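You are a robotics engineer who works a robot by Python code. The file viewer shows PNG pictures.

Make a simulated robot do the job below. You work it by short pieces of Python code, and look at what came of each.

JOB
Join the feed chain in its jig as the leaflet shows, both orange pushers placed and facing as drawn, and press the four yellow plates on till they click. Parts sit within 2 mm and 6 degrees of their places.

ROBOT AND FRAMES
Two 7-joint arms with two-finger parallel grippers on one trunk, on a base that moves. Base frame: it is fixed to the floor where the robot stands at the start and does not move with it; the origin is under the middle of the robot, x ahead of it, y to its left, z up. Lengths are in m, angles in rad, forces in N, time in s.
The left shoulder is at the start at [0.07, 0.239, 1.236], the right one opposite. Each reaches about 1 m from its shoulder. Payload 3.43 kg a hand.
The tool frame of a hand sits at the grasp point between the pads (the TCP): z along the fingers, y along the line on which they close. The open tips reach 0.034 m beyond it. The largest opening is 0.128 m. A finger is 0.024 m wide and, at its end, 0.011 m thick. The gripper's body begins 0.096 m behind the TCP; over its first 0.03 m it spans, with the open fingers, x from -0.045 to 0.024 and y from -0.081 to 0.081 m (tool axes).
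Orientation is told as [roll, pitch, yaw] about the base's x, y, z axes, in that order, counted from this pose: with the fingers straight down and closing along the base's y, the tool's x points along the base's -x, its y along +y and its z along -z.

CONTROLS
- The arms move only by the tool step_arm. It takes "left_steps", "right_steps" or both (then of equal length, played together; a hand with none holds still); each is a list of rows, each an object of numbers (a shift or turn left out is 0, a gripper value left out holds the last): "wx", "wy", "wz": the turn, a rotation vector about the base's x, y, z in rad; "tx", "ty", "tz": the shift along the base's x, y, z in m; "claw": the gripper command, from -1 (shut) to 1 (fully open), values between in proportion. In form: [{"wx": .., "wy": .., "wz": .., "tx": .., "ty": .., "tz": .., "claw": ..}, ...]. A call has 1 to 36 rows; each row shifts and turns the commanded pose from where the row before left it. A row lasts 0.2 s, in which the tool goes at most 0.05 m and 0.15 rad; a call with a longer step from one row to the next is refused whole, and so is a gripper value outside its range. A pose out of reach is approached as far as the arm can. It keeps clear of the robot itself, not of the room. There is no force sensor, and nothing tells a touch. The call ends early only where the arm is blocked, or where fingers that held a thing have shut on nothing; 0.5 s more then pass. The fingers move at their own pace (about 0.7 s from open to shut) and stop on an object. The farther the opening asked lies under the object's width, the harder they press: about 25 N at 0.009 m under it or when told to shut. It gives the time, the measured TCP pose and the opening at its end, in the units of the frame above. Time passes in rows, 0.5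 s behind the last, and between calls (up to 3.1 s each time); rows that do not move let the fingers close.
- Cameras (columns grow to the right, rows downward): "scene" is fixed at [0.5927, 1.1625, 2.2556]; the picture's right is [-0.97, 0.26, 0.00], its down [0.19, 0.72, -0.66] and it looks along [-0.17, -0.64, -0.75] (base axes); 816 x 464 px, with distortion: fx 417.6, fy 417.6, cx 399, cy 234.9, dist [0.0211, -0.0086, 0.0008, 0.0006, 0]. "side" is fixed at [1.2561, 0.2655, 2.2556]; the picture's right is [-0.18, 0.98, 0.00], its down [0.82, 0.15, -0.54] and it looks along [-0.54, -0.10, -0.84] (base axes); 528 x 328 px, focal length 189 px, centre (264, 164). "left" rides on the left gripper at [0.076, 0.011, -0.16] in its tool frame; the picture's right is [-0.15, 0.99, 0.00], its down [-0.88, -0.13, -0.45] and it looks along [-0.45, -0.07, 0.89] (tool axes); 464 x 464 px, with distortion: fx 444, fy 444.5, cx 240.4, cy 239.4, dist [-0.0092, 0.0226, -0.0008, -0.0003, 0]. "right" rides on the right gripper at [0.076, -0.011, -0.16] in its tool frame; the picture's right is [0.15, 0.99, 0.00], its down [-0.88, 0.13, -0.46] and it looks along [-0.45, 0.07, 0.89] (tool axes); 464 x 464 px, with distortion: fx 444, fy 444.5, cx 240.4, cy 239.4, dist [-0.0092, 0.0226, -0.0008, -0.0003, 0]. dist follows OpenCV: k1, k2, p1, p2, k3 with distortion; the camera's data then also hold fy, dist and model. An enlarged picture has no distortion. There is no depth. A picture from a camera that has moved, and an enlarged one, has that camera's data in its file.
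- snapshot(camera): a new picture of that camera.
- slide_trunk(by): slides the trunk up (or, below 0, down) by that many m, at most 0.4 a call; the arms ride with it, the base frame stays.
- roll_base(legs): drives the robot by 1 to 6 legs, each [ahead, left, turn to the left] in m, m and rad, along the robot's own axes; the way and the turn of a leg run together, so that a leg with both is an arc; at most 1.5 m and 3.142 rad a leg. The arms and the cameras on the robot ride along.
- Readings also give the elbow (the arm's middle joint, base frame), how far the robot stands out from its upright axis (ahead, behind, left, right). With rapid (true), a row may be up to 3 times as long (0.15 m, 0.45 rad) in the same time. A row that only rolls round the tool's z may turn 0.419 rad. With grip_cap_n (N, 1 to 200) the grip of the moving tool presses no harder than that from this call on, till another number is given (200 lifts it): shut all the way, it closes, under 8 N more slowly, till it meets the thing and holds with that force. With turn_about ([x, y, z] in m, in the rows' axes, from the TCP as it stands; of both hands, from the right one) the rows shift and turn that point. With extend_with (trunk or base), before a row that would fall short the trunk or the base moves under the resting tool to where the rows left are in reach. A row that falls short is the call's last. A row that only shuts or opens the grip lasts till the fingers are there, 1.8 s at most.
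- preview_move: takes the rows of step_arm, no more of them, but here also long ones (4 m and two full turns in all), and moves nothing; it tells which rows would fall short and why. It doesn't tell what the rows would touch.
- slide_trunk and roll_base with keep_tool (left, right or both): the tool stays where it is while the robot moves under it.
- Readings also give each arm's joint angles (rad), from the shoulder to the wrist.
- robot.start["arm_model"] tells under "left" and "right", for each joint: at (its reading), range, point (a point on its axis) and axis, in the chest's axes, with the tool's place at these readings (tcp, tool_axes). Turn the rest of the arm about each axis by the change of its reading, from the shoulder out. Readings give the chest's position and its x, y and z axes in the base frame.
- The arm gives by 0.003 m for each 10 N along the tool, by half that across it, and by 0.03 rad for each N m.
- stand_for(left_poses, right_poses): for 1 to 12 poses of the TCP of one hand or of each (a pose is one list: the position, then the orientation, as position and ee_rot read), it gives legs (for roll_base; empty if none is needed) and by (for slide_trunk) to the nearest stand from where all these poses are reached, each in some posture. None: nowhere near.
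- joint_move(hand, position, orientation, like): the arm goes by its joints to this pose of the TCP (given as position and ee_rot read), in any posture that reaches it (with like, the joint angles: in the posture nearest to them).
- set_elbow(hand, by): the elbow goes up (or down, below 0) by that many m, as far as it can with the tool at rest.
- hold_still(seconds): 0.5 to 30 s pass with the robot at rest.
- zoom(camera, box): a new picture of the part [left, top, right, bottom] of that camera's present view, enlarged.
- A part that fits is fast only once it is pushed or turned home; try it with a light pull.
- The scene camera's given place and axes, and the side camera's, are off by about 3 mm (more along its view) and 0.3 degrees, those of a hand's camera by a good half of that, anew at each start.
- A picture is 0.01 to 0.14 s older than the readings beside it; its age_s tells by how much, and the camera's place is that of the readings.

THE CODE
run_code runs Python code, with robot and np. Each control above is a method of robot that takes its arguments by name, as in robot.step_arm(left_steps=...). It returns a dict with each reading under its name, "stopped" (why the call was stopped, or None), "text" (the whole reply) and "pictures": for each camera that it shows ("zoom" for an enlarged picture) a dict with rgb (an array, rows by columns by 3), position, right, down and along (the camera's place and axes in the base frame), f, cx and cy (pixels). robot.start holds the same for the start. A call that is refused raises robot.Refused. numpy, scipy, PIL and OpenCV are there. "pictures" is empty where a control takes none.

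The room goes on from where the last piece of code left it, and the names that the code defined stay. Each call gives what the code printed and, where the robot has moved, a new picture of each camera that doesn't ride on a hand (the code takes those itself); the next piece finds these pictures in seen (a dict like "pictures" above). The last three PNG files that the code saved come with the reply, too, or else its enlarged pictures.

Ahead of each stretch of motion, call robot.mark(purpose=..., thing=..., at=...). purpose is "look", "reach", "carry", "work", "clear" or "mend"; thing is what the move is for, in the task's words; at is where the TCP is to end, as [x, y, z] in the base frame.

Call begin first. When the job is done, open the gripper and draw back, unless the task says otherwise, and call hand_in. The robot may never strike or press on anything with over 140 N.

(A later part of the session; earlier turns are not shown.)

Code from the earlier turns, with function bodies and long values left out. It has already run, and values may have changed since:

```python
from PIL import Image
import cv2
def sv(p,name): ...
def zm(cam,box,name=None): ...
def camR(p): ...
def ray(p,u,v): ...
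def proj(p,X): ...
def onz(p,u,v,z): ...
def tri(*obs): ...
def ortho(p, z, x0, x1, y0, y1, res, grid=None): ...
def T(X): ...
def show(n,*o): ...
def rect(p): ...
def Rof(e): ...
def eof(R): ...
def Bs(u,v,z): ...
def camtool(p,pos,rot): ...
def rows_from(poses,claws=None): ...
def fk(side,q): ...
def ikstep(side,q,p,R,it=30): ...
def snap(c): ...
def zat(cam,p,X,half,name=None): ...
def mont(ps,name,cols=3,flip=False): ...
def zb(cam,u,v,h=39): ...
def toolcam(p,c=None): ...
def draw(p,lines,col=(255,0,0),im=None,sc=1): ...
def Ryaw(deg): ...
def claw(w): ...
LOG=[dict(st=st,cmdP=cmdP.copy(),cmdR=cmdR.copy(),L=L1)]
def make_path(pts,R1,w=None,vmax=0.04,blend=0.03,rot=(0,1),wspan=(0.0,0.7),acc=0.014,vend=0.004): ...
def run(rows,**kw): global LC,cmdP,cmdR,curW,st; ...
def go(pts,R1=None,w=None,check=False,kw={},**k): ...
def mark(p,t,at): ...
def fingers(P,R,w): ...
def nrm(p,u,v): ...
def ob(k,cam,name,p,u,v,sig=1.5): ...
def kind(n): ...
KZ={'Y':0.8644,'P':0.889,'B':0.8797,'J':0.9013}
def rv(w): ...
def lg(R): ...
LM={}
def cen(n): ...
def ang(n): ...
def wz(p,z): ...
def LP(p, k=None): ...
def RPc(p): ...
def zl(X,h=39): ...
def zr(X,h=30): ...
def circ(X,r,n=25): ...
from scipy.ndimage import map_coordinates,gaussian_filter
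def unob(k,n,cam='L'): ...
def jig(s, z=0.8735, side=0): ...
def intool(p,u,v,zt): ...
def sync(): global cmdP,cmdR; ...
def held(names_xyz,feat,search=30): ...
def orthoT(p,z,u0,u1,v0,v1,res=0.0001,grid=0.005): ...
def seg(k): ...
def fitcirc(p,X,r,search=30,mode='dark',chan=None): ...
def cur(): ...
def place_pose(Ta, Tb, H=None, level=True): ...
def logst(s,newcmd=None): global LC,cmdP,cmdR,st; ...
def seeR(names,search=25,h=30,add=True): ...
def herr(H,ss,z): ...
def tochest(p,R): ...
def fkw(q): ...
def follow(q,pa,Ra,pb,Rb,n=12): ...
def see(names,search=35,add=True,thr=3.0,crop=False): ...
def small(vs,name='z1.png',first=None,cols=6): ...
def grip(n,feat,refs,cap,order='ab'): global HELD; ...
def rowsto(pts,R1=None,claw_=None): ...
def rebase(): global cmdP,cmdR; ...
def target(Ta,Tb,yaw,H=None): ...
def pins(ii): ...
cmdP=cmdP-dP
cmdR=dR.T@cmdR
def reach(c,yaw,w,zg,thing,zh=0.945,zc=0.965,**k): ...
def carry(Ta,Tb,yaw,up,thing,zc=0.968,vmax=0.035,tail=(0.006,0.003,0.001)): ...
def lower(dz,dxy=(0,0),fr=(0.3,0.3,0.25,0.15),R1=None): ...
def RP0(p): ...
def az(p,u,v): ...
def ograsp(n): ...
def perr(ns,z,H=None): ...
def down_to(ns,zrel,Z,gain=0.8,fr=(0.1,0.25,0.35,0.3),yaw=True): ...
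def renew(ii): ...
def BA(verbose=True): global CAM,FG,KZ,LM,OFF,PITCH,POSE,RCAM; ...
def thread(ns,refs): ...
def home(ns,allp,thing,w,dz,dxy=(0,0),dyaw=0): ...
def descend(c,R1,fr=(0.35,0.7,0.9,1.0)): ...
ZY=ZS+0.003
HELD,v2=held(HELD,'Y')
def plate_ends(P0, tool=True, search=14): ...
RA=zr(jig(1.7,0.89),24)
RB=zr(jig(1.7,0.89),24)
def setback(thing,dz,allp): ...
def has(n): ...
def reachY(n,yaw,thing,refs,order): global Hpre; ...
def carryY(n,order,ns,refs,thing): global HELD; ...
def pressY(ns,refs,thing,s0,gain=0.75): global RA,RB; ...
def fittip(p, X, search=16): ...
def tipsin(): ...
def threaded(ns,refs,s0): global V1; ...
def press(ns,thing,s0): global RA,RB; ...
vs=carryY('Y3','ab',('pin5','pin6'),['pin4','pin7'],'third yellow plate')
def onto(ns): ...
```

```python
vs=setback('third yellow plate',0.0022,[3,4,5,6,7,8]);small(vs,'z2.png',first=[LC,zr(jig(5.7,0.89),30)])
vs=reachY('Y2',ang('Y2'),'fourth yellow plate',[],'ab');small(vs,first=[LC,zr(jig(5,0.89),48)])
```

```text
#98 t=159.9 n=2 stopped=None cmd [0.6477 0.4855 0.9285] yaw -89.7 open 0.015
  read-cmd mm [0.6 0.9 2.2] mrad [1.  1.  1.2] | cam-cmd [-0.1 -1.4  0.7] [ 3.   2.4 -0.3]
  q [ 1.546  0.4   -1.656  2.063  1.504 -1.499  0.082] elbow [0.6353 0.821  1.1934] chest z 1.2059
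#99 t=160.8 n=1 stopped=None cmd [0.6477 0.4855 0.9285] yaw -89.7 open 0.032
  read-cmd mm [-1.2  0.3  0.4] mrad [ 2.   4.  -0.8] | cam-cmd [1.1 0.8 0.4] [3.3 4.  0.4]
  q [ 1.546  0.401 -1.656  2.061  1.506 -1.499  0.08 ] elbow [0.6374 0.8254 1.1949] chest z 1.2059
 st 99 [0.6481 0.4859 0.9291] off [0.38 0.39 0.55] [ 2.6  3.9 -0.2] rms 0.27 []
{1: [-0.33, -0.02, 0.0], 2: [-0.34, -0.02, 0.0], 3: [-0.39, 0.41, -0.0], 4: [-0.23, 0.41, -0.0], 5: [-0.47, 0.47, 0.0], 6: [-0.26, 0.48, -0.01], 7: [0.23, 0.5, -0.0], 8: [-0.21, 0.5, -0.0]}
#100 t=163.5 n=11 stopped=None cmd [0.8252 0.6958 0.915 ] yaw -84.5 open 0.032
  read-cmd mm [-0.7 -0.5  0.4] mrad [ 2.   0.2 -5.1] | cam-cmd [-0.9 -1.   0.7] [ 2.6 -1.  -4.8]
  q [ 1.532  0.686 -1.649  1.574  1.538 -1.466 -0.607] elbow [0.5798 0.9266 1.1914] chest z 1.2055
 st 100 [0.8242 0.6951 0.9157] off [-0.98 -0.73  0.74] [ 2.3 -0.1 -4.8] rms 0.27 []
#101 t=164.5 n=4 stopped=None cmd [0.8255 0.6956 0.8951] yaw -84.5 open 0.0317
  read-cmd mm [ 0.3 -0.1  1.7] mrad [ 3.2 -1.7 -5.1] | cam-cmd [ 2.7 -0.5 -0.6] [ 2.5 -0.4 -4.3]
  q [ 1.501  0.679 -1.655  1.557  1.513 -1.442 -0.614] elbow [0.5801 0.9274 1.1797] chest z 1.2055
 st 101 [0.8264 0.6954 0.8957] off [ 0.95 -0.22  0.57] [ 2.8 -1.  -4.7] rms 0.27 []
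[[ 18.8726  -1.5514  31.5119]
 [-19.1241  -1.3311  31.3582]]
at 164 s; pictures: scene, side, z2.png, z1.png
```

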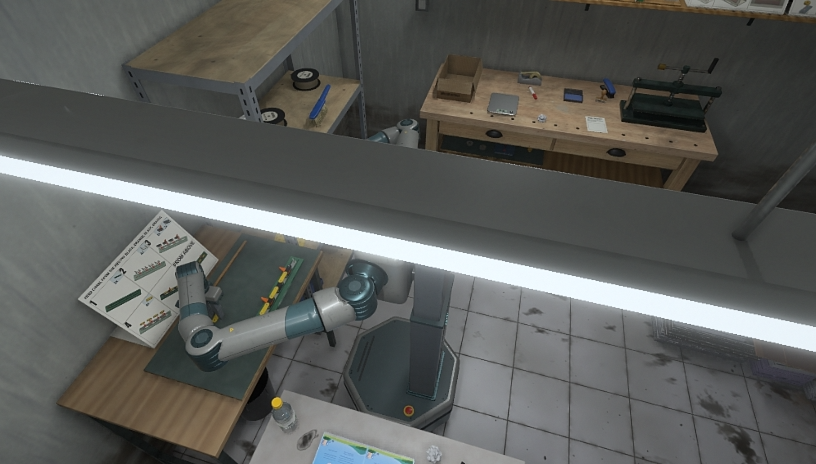

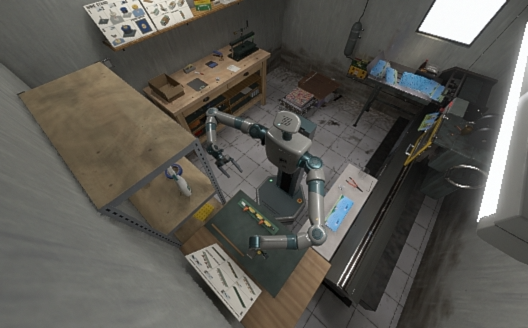

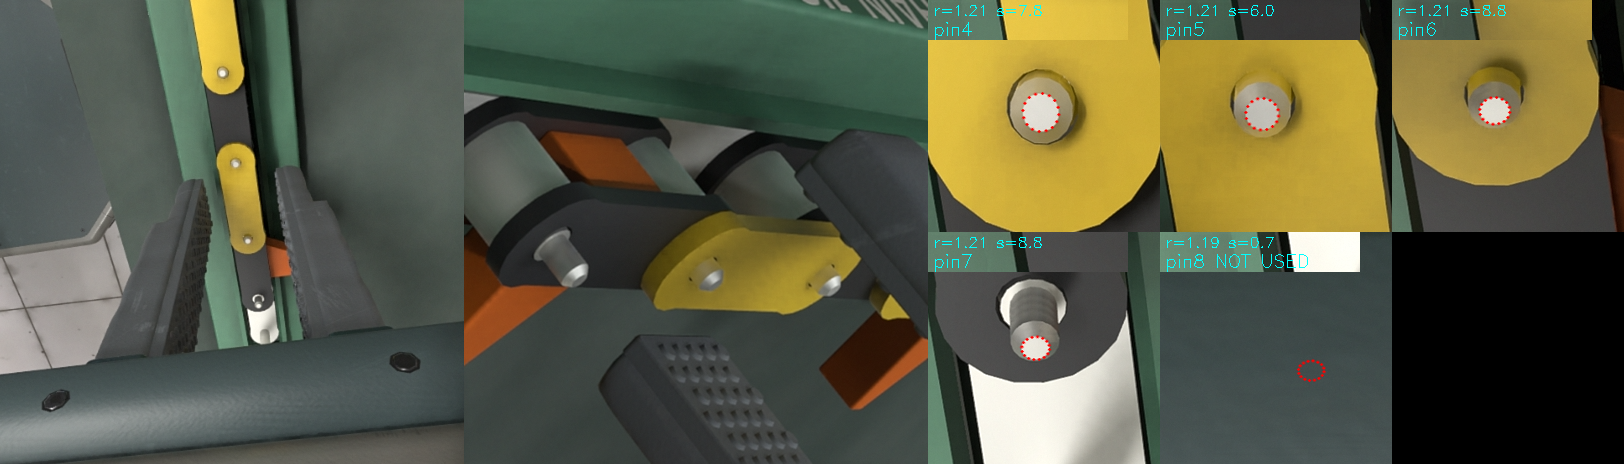

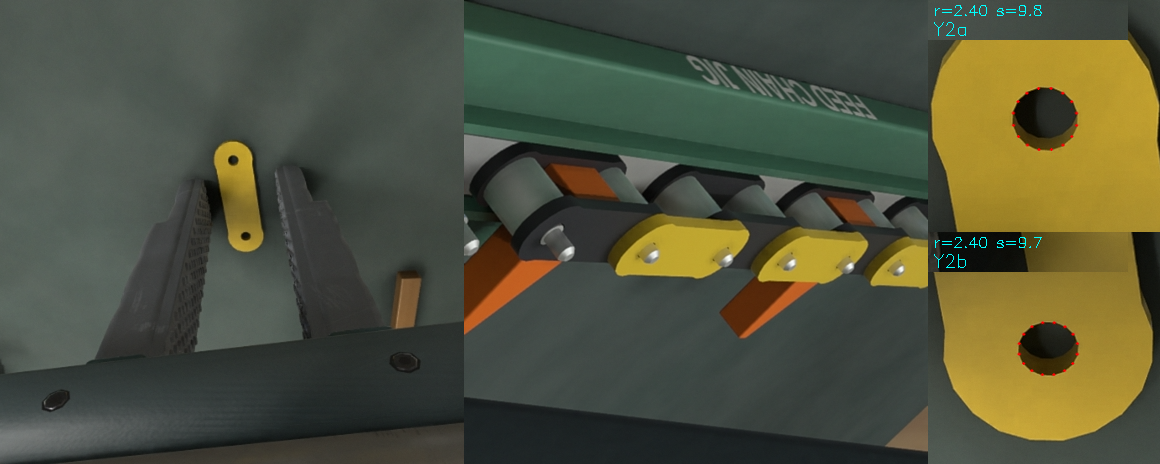

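```python
BIAS=Bs(0,-0.0005,0.0002)
vs=carryY('Y2','ab',('pin7','pin8'),['pin6'],'fourth yellow plate');small(vs,first=[LC,zr(jig(7.6,0.9),34)])
P,R=cur()
zs=[zat('left',toolcam(LC),X,20) for X in HELD]
mont([draw(LP(z),[circ(LM['pin7'],0.0012),circ(LM['pin8'],0.0012)]) for z in zs],'z2.png',2)
```

```text
#102 t=165.0 n=1 stopped=None cmd [0.8255 0.6956 0.8951] yaw -84.5 open 0.0152
  read-cmd mm [ 0.3 -0.2  1.7] mrad [ 3.   0.3 -5.1] | cam-cmd [ 2.6 -0.6 -0.6] [ 2.1 -0.2 -4. ]
  q [ 1.501  0.679 -1.653  1.557  1.515 -1.442 -0.614] elbow [0.5801 0.9274 1.1797] chest z 1.2056
held mm [[18.35, -0.15, 31.48], [-19.51, 0.16, 31.33]] pitch 37.86
held mm [[18.33, -0.14, 31.51], [-19.55, 0.16, 31.36]] pitch 37.88
#103 t=168.9 n=17 stopped=None cmd [0.6479 0.41   0.9384] yaw -91.0 open 0.0152
  read-cmd mm [ 0.8  2.7 -0.1] mrad [-1.9  5.   0.5] | cam-cmd [ 1.1  1.1 -1.2] [-2.6  4.7 -0.6]
  q [ 1.56   0.227 -1.644  1.943  1.534 -1.497  0.11 ] elbow [0.6577 0.7525 1.1988] chest z 1.2075
 st 103 [0.649  0.4113 0.938 ] off [ 1.19  1.3  -0.43] [-2.   4.6 -0.3] rms 0.27 []
held mm [[18.33, -0.1, 31.51], [-19.54, 0.1, 31.36]] pitch 37.87
held-pins mm [[1.12, 1.63, 8.25], [0.98, 1.75, 8.49]]
at 169 s; pictures: scene, side, z1.png, z2.png
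```

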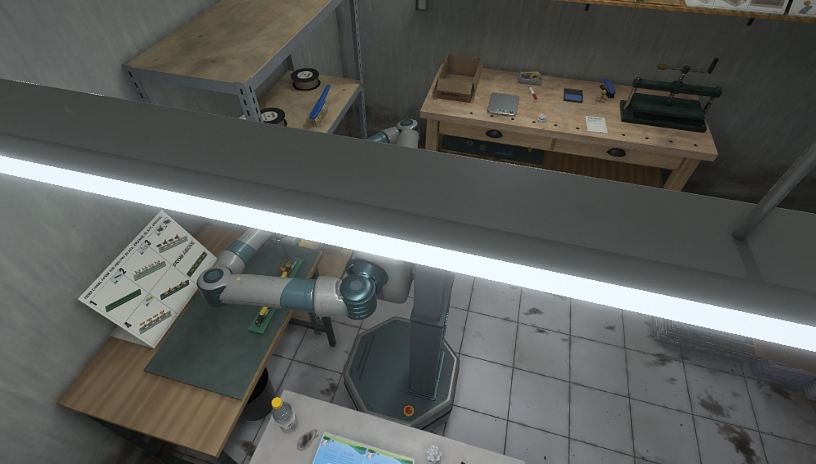

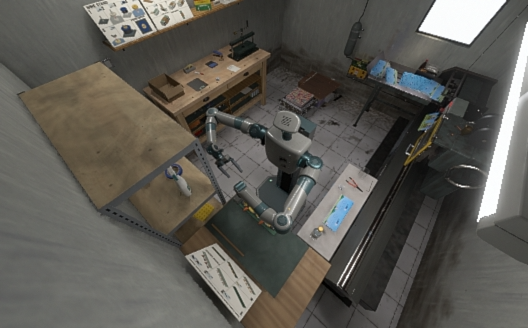

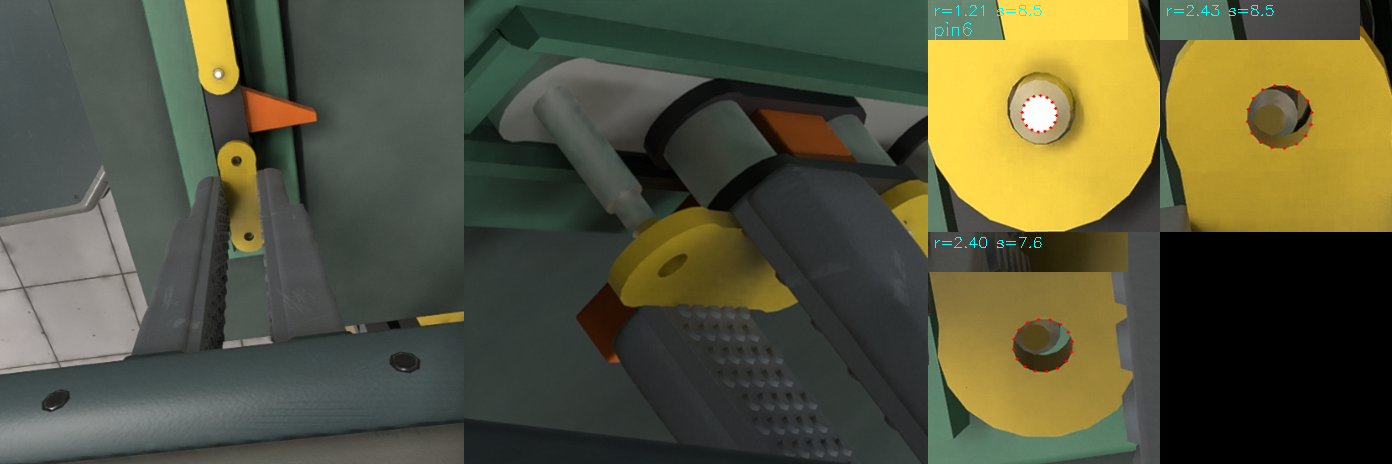

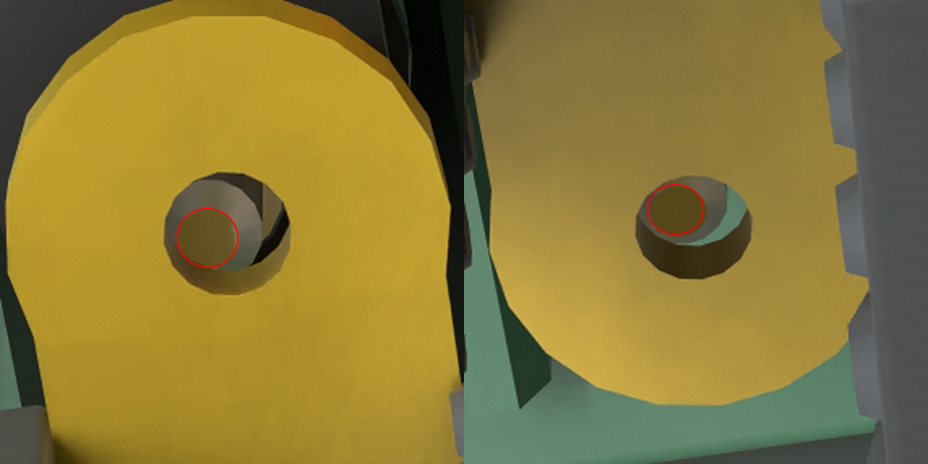

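```python
onto(('pin7','pin8'))
if threaded(('pin7','pin8'),['pin6'],7.5): press(('pin7','pin8'),'fourth yellow plate',7.5)
```

```text
held-pins mm [[1.12, 1.63, 8.25], [0.98, 1.75, 8.49]]
#104 t=170.3 n=4 stopped=None cmd [0.6472 0.4093 0.9328] yaw -90.9 open 0.0152
  read-cmd mm [ 0.7  1.5 -0.4] mrad [-3.9  5.1 -2. ] | cam-cmd [ 1.2  1.4 -0.9] [-4.9  5.2 -1.8]
  q [ 1.552  0.225 -1.649  1.941  1.524 -1.494  0.112] elbow [0.6585 0.7495 1.1959] chest z 1.2075
 st 104 [0.6485 0.4107 0.9322] off [ 1.28  1.41 -0.69] [-4.4  5.1 -2. ] rms 0.27 []
held-pins mm [[0.57, 0.88, 2.38], [0.42, 1.01, 2.71]]
tips proud of plate (if centred), side offset, score [[1.2, -0.07, 8.27], [1.75, 0.02, 10.1]]
held-pins mm [[0.57, 0.88, 2.38], [0.42, 1.01, 2.71]]
#105 t=171.6 n=5 stopped=None cmd [0.6472 0.4093 0.9213] yaw -90.9 open 0.0152
  read-cmd mm [0.6 0.5 8.4] mrad [-4.1 -2.9 -4. ] | cam-cmd [ 0.5 -0.3  8.4] [-3.7 -3.6 -3.8]
  q [ 1.545  0.222 -1.655  1.939  1.511 -1.492  0.115] elbow [0.6567 0.7492 1.19  ] chest z 1.2063
held-pins mm [[0.14, -0.43, -0.06], [-0.08, -0.3, 0.24]]
tips proud of plate (if centred), side offset, score [[3.2, 0.04, 6.74], [3.15, 0.04, 10.85]]
#106 t=172.7 n=4 stopped=None cmd [0.6472 0.4093 0.9326] yaw -90.9 open 0.0151
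  read-cmd mm [ 0.   0.4 -1. ] mrad [ 2.  1. -2.] | cam-cmd [ 0.6 -1.6  0.9] [ 2.3  2.3 -2.3]
  q [ 1.552  0.218 -1.649  1.939  1.522 -1.499  0.117] elbow [0.6569 0.7474 1.1967] chest z 1.206
held-pins mm [[-0.26, -0.92, 2.9], [-0.41, -0.79, 2.97]]
tips proud of plate (if centred), side offset, score [[3.16, 0.03, 6.8], [3.15, -0.01, 10.34]]
at 173 s; pictures: scene, side, z1.png
```

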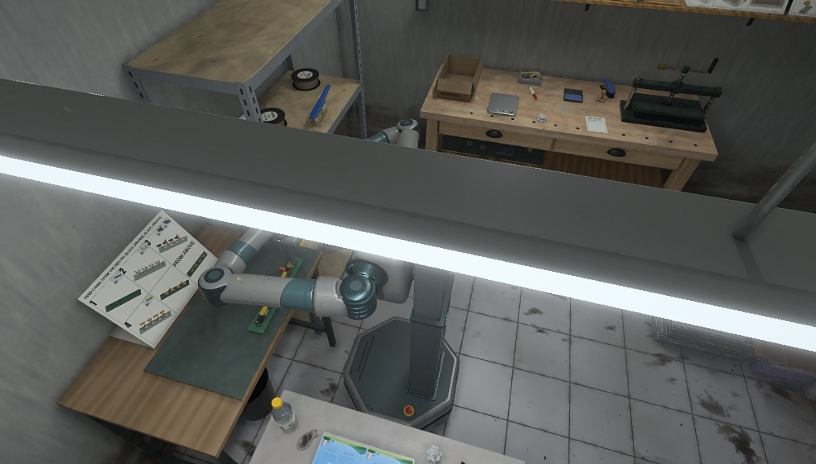

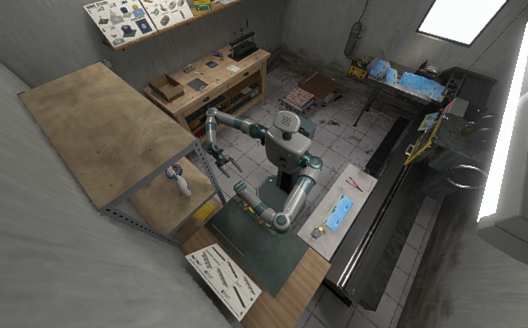

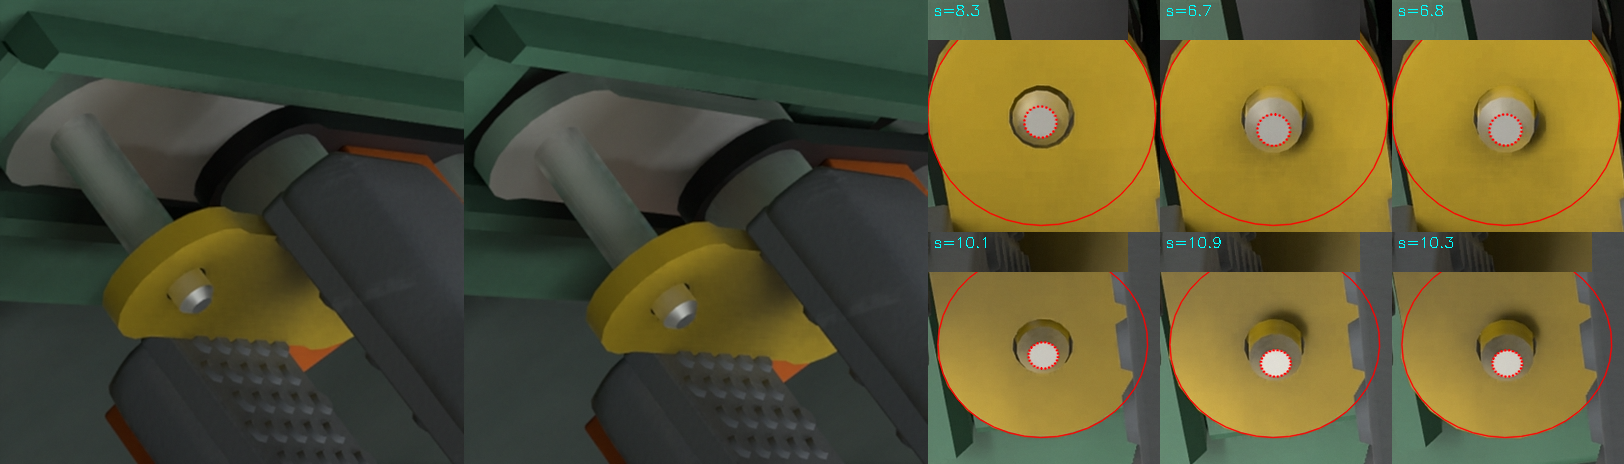

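```python
vs=setback('fourth yellow plate',0.0036,[3,4,5,6,7,8]);small(vs,'z1.png',first=[LC,zr(jig(7.3,0.89),40)])
```

```text
#107 t=173.3 n=2 stopped=None cmd [0.6472 0.4093 0.929 ] yaw -90.9 open 0.0151
  read-cmd mm [ 0.9 -0.6  1.5] mrad [ 0.  3. -2.] | cam-cmd [ 1.6 -0.9 -0.4] [-1.4  0.7 -1.6]
  q [ 1.546  0.218 -1.653  1.937  1.517 -1.497  0.115] elbow [0.654  0.7489 1.1954] chest z 1.2062
#108 t=173.9 n=1 stopped=None cmd [0.6472 0.4093 0.929 ] yaw -90.9 open 0.032
  read-cmd mm [ 2.1  1.6 -0.3] mrad [-1.  3. -2.] | cam-cmd [ 0.6 -0.1 -0.5] [-2.7  3.6 -2.5]
  q [ 1.545  0.223 -1.653  1.939  1.515 -1.494  0.113] elbow [0.6556 0.7497 1.194 ] chest z 1.2061
 st 108 [0.6487 0.4109 0.9284] off [ 1.54  1.64 -0.57] [-1.8  3.3 -2.3] rms 0.27 []
{1: [-0.34, -0.04, 0.0], 2: [-0.38, -0.04, 0.0], 3: [-0.43, 0.33, -0.0], 4: [-0.36, 0.33, -0.0], 5: [-0.61, 0.16, 0.0], 6: [-0.51, 0.16, 0.01], 7: [0.11, 0.41, -0.0], 8: [-0.41, 0.41, 0.0]}
at 174 s; pictures: scene, side, z1.png
```

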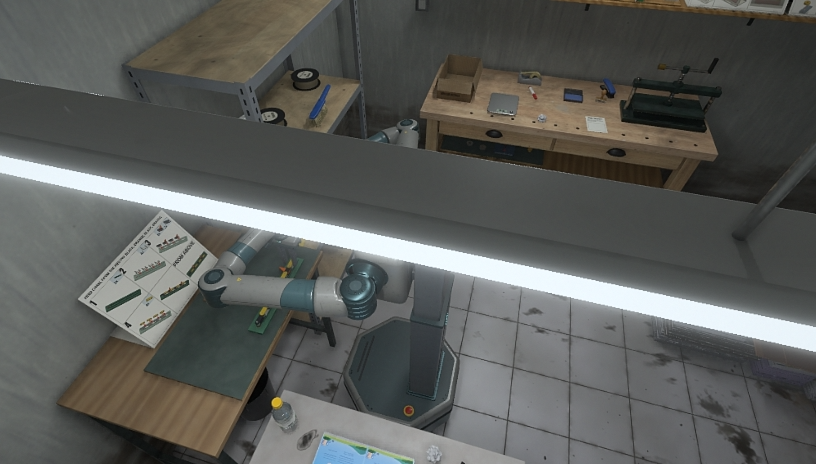

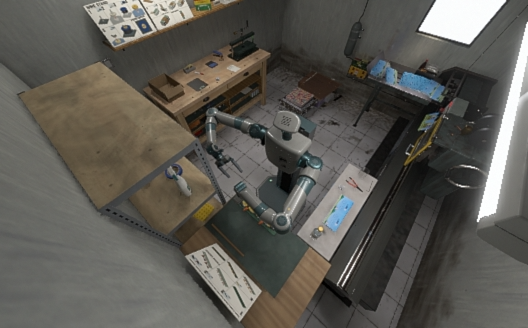

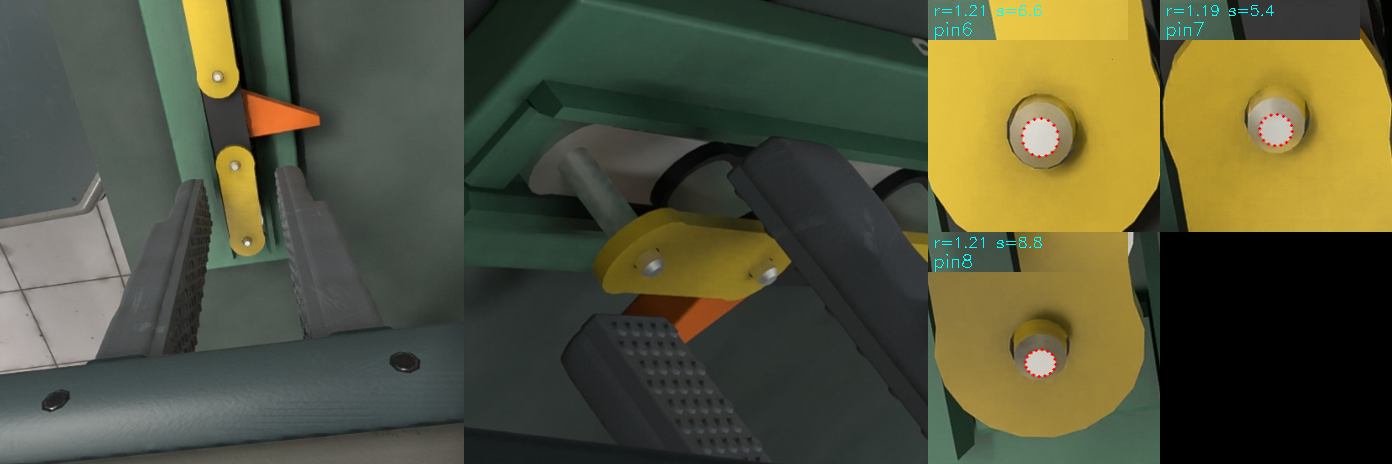

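```python
end=Bs(0.63,0.63,1.17)
mark('clear','feed chain',end)
go([wz(cmdP,0.985),end],Ryaw(-90),0.128,blend=0.03,wspan=(0.2,0.8),check=True);renew(list(range(1,9)));BA(False)
vs=see(['red']+['pin%d'%i for i in range(1,9)],thr=3);BA();pins(range(1,9))
Image.fromarray(orthoT(LP(LC),0.897,0.60,0.71,0.35,0.73,res=0.0003,grid=0.02)).save('z1.png')
small(vs,'z2.png')
RF1=zr(jig(6.6,0.892),45);RF2=zr(jig(2.2,0.892),36)
mont([draw(RPc(z),[circ(jig(i,KZ['J']),0.0012) for i in range(9)],sc=1.7) for z in(RF1,RF2)],'z3.png',2)
```

```text
#109 t=176.6 n=11 stopped=None cmd [0.63 0.63 1.17] yaw -90.0 open 0.1279
  read-cmd mm [ 1.1  0.5 -0.2] mrad [-4.   6.  -1.9] | cam-cmd [ 1.6 -1.1  0. ] [-1.   2.6 -2.6]
  q [ 1.895  0.733 -1.375  2.094  1.998 -1.791 -0.157] elbow [0.5468 0.9494 1.3199] chest z 1.2062
mount [ 1.11 -0.43  0.48  1.68 -3.49  0.32] finger,pitch [11.74  0.82 33.91 38.  ] {'Y': 0.8643, 'P': 0.8894, 'B': 0.8799, 'J': 0.9013}
 st 109 [0.6313 0.6291 1.1702] off [ 1.29 -0.89  0.16] [-3.4  4.3 -2.1] rms 0.27 []
{1: [-0.38, 0.03, -0.0], 2: [-0.52, 0.02, 0.0], 3: [-0.58, 0.49, -0.0], 4: [-0.47, 0.49, -0.0], 5: [-0.73, 0.13, 0.0], 6: [-0.59, 0.13, -0.0], 7: [0.04, 0.46, -0.0], 8: [-0.48, 0.47, -0.01]}
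at 177 s; pictures: scene, side, z1.png, z2.png, z3.png
```

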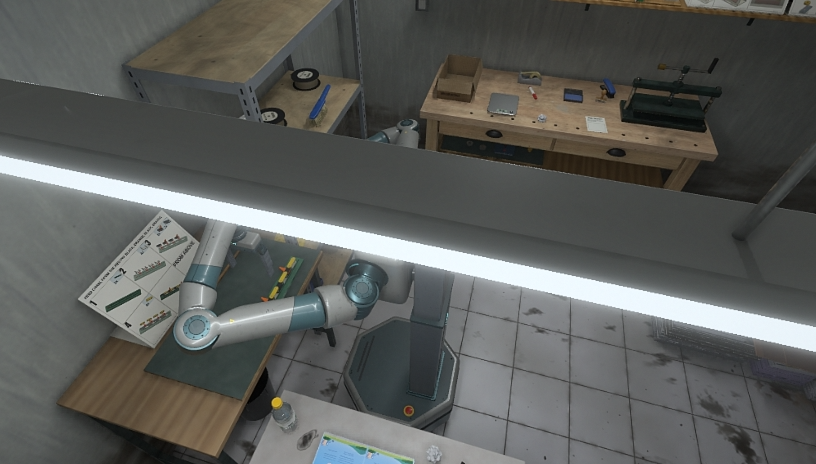

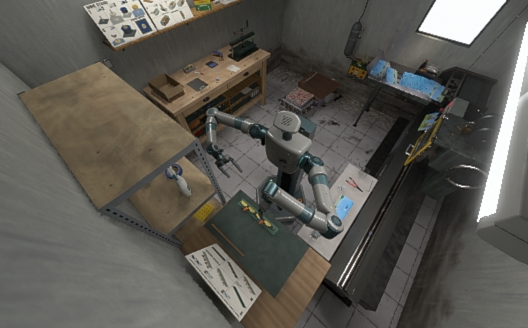

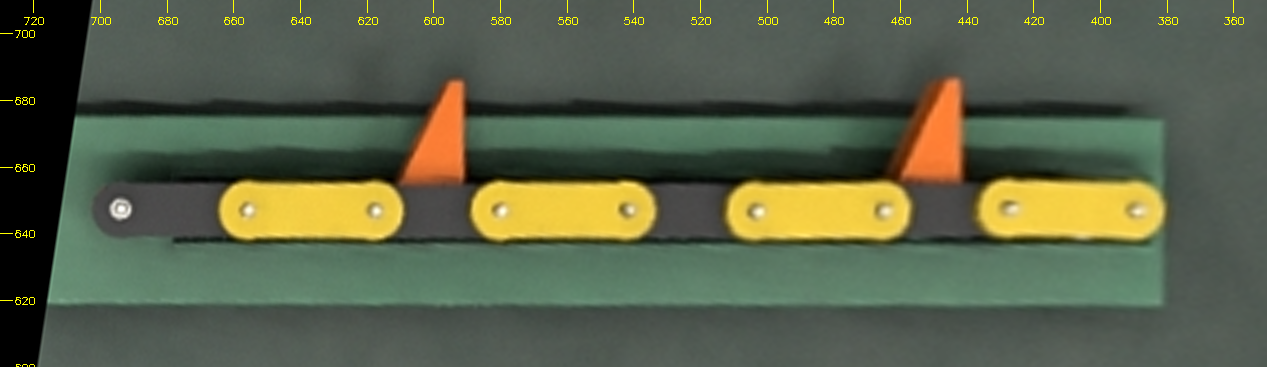

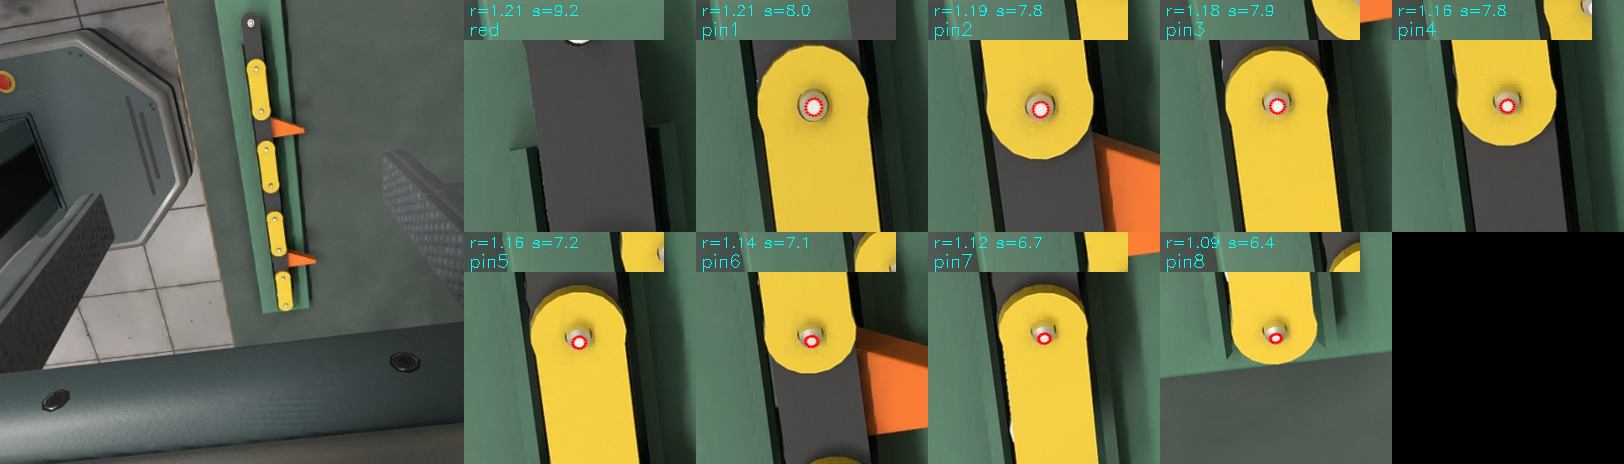

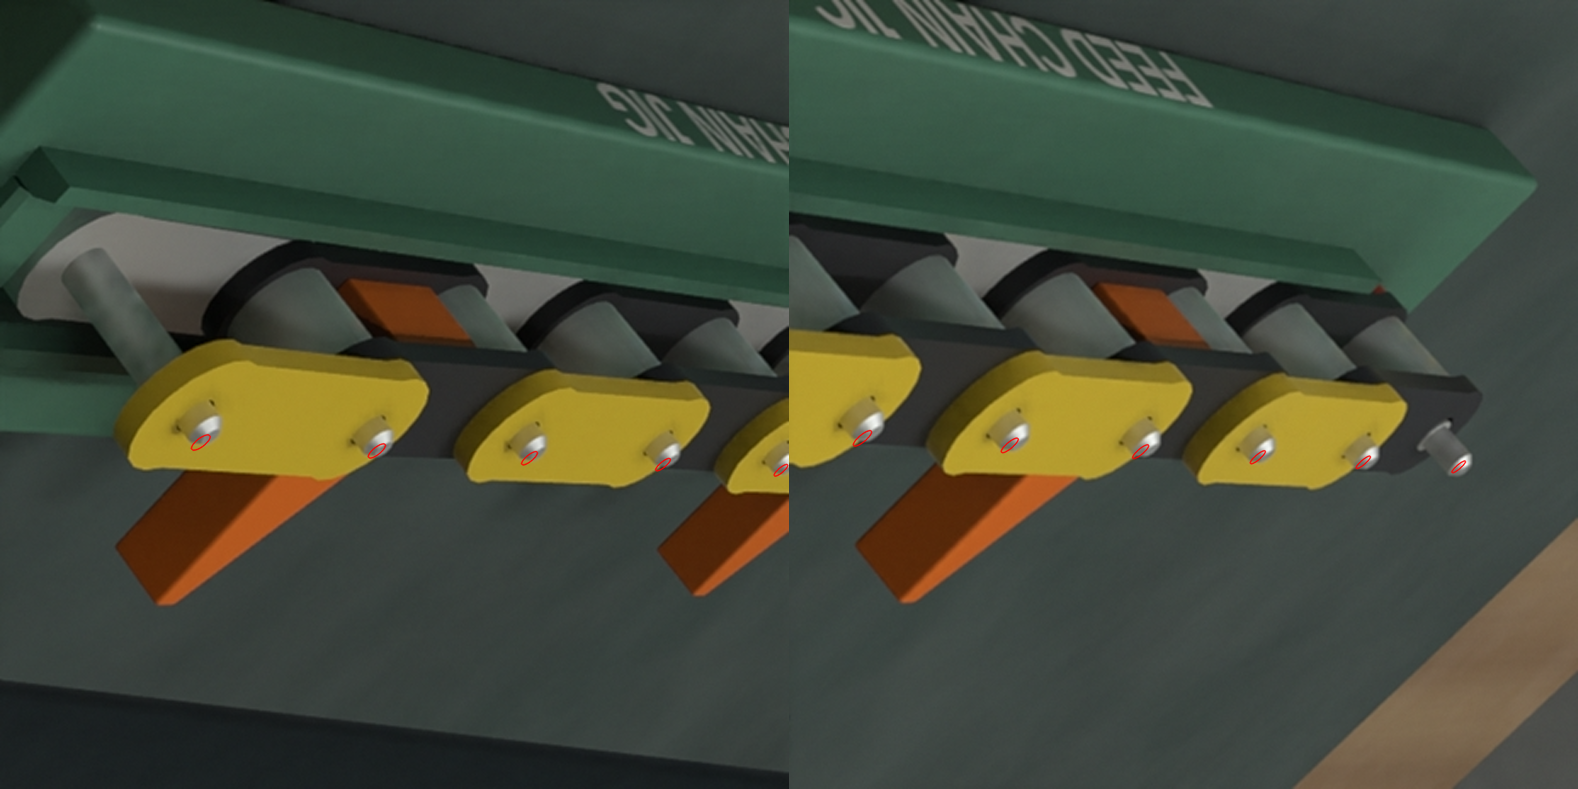

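Request:
hand_in()

```text
Handed in.
```

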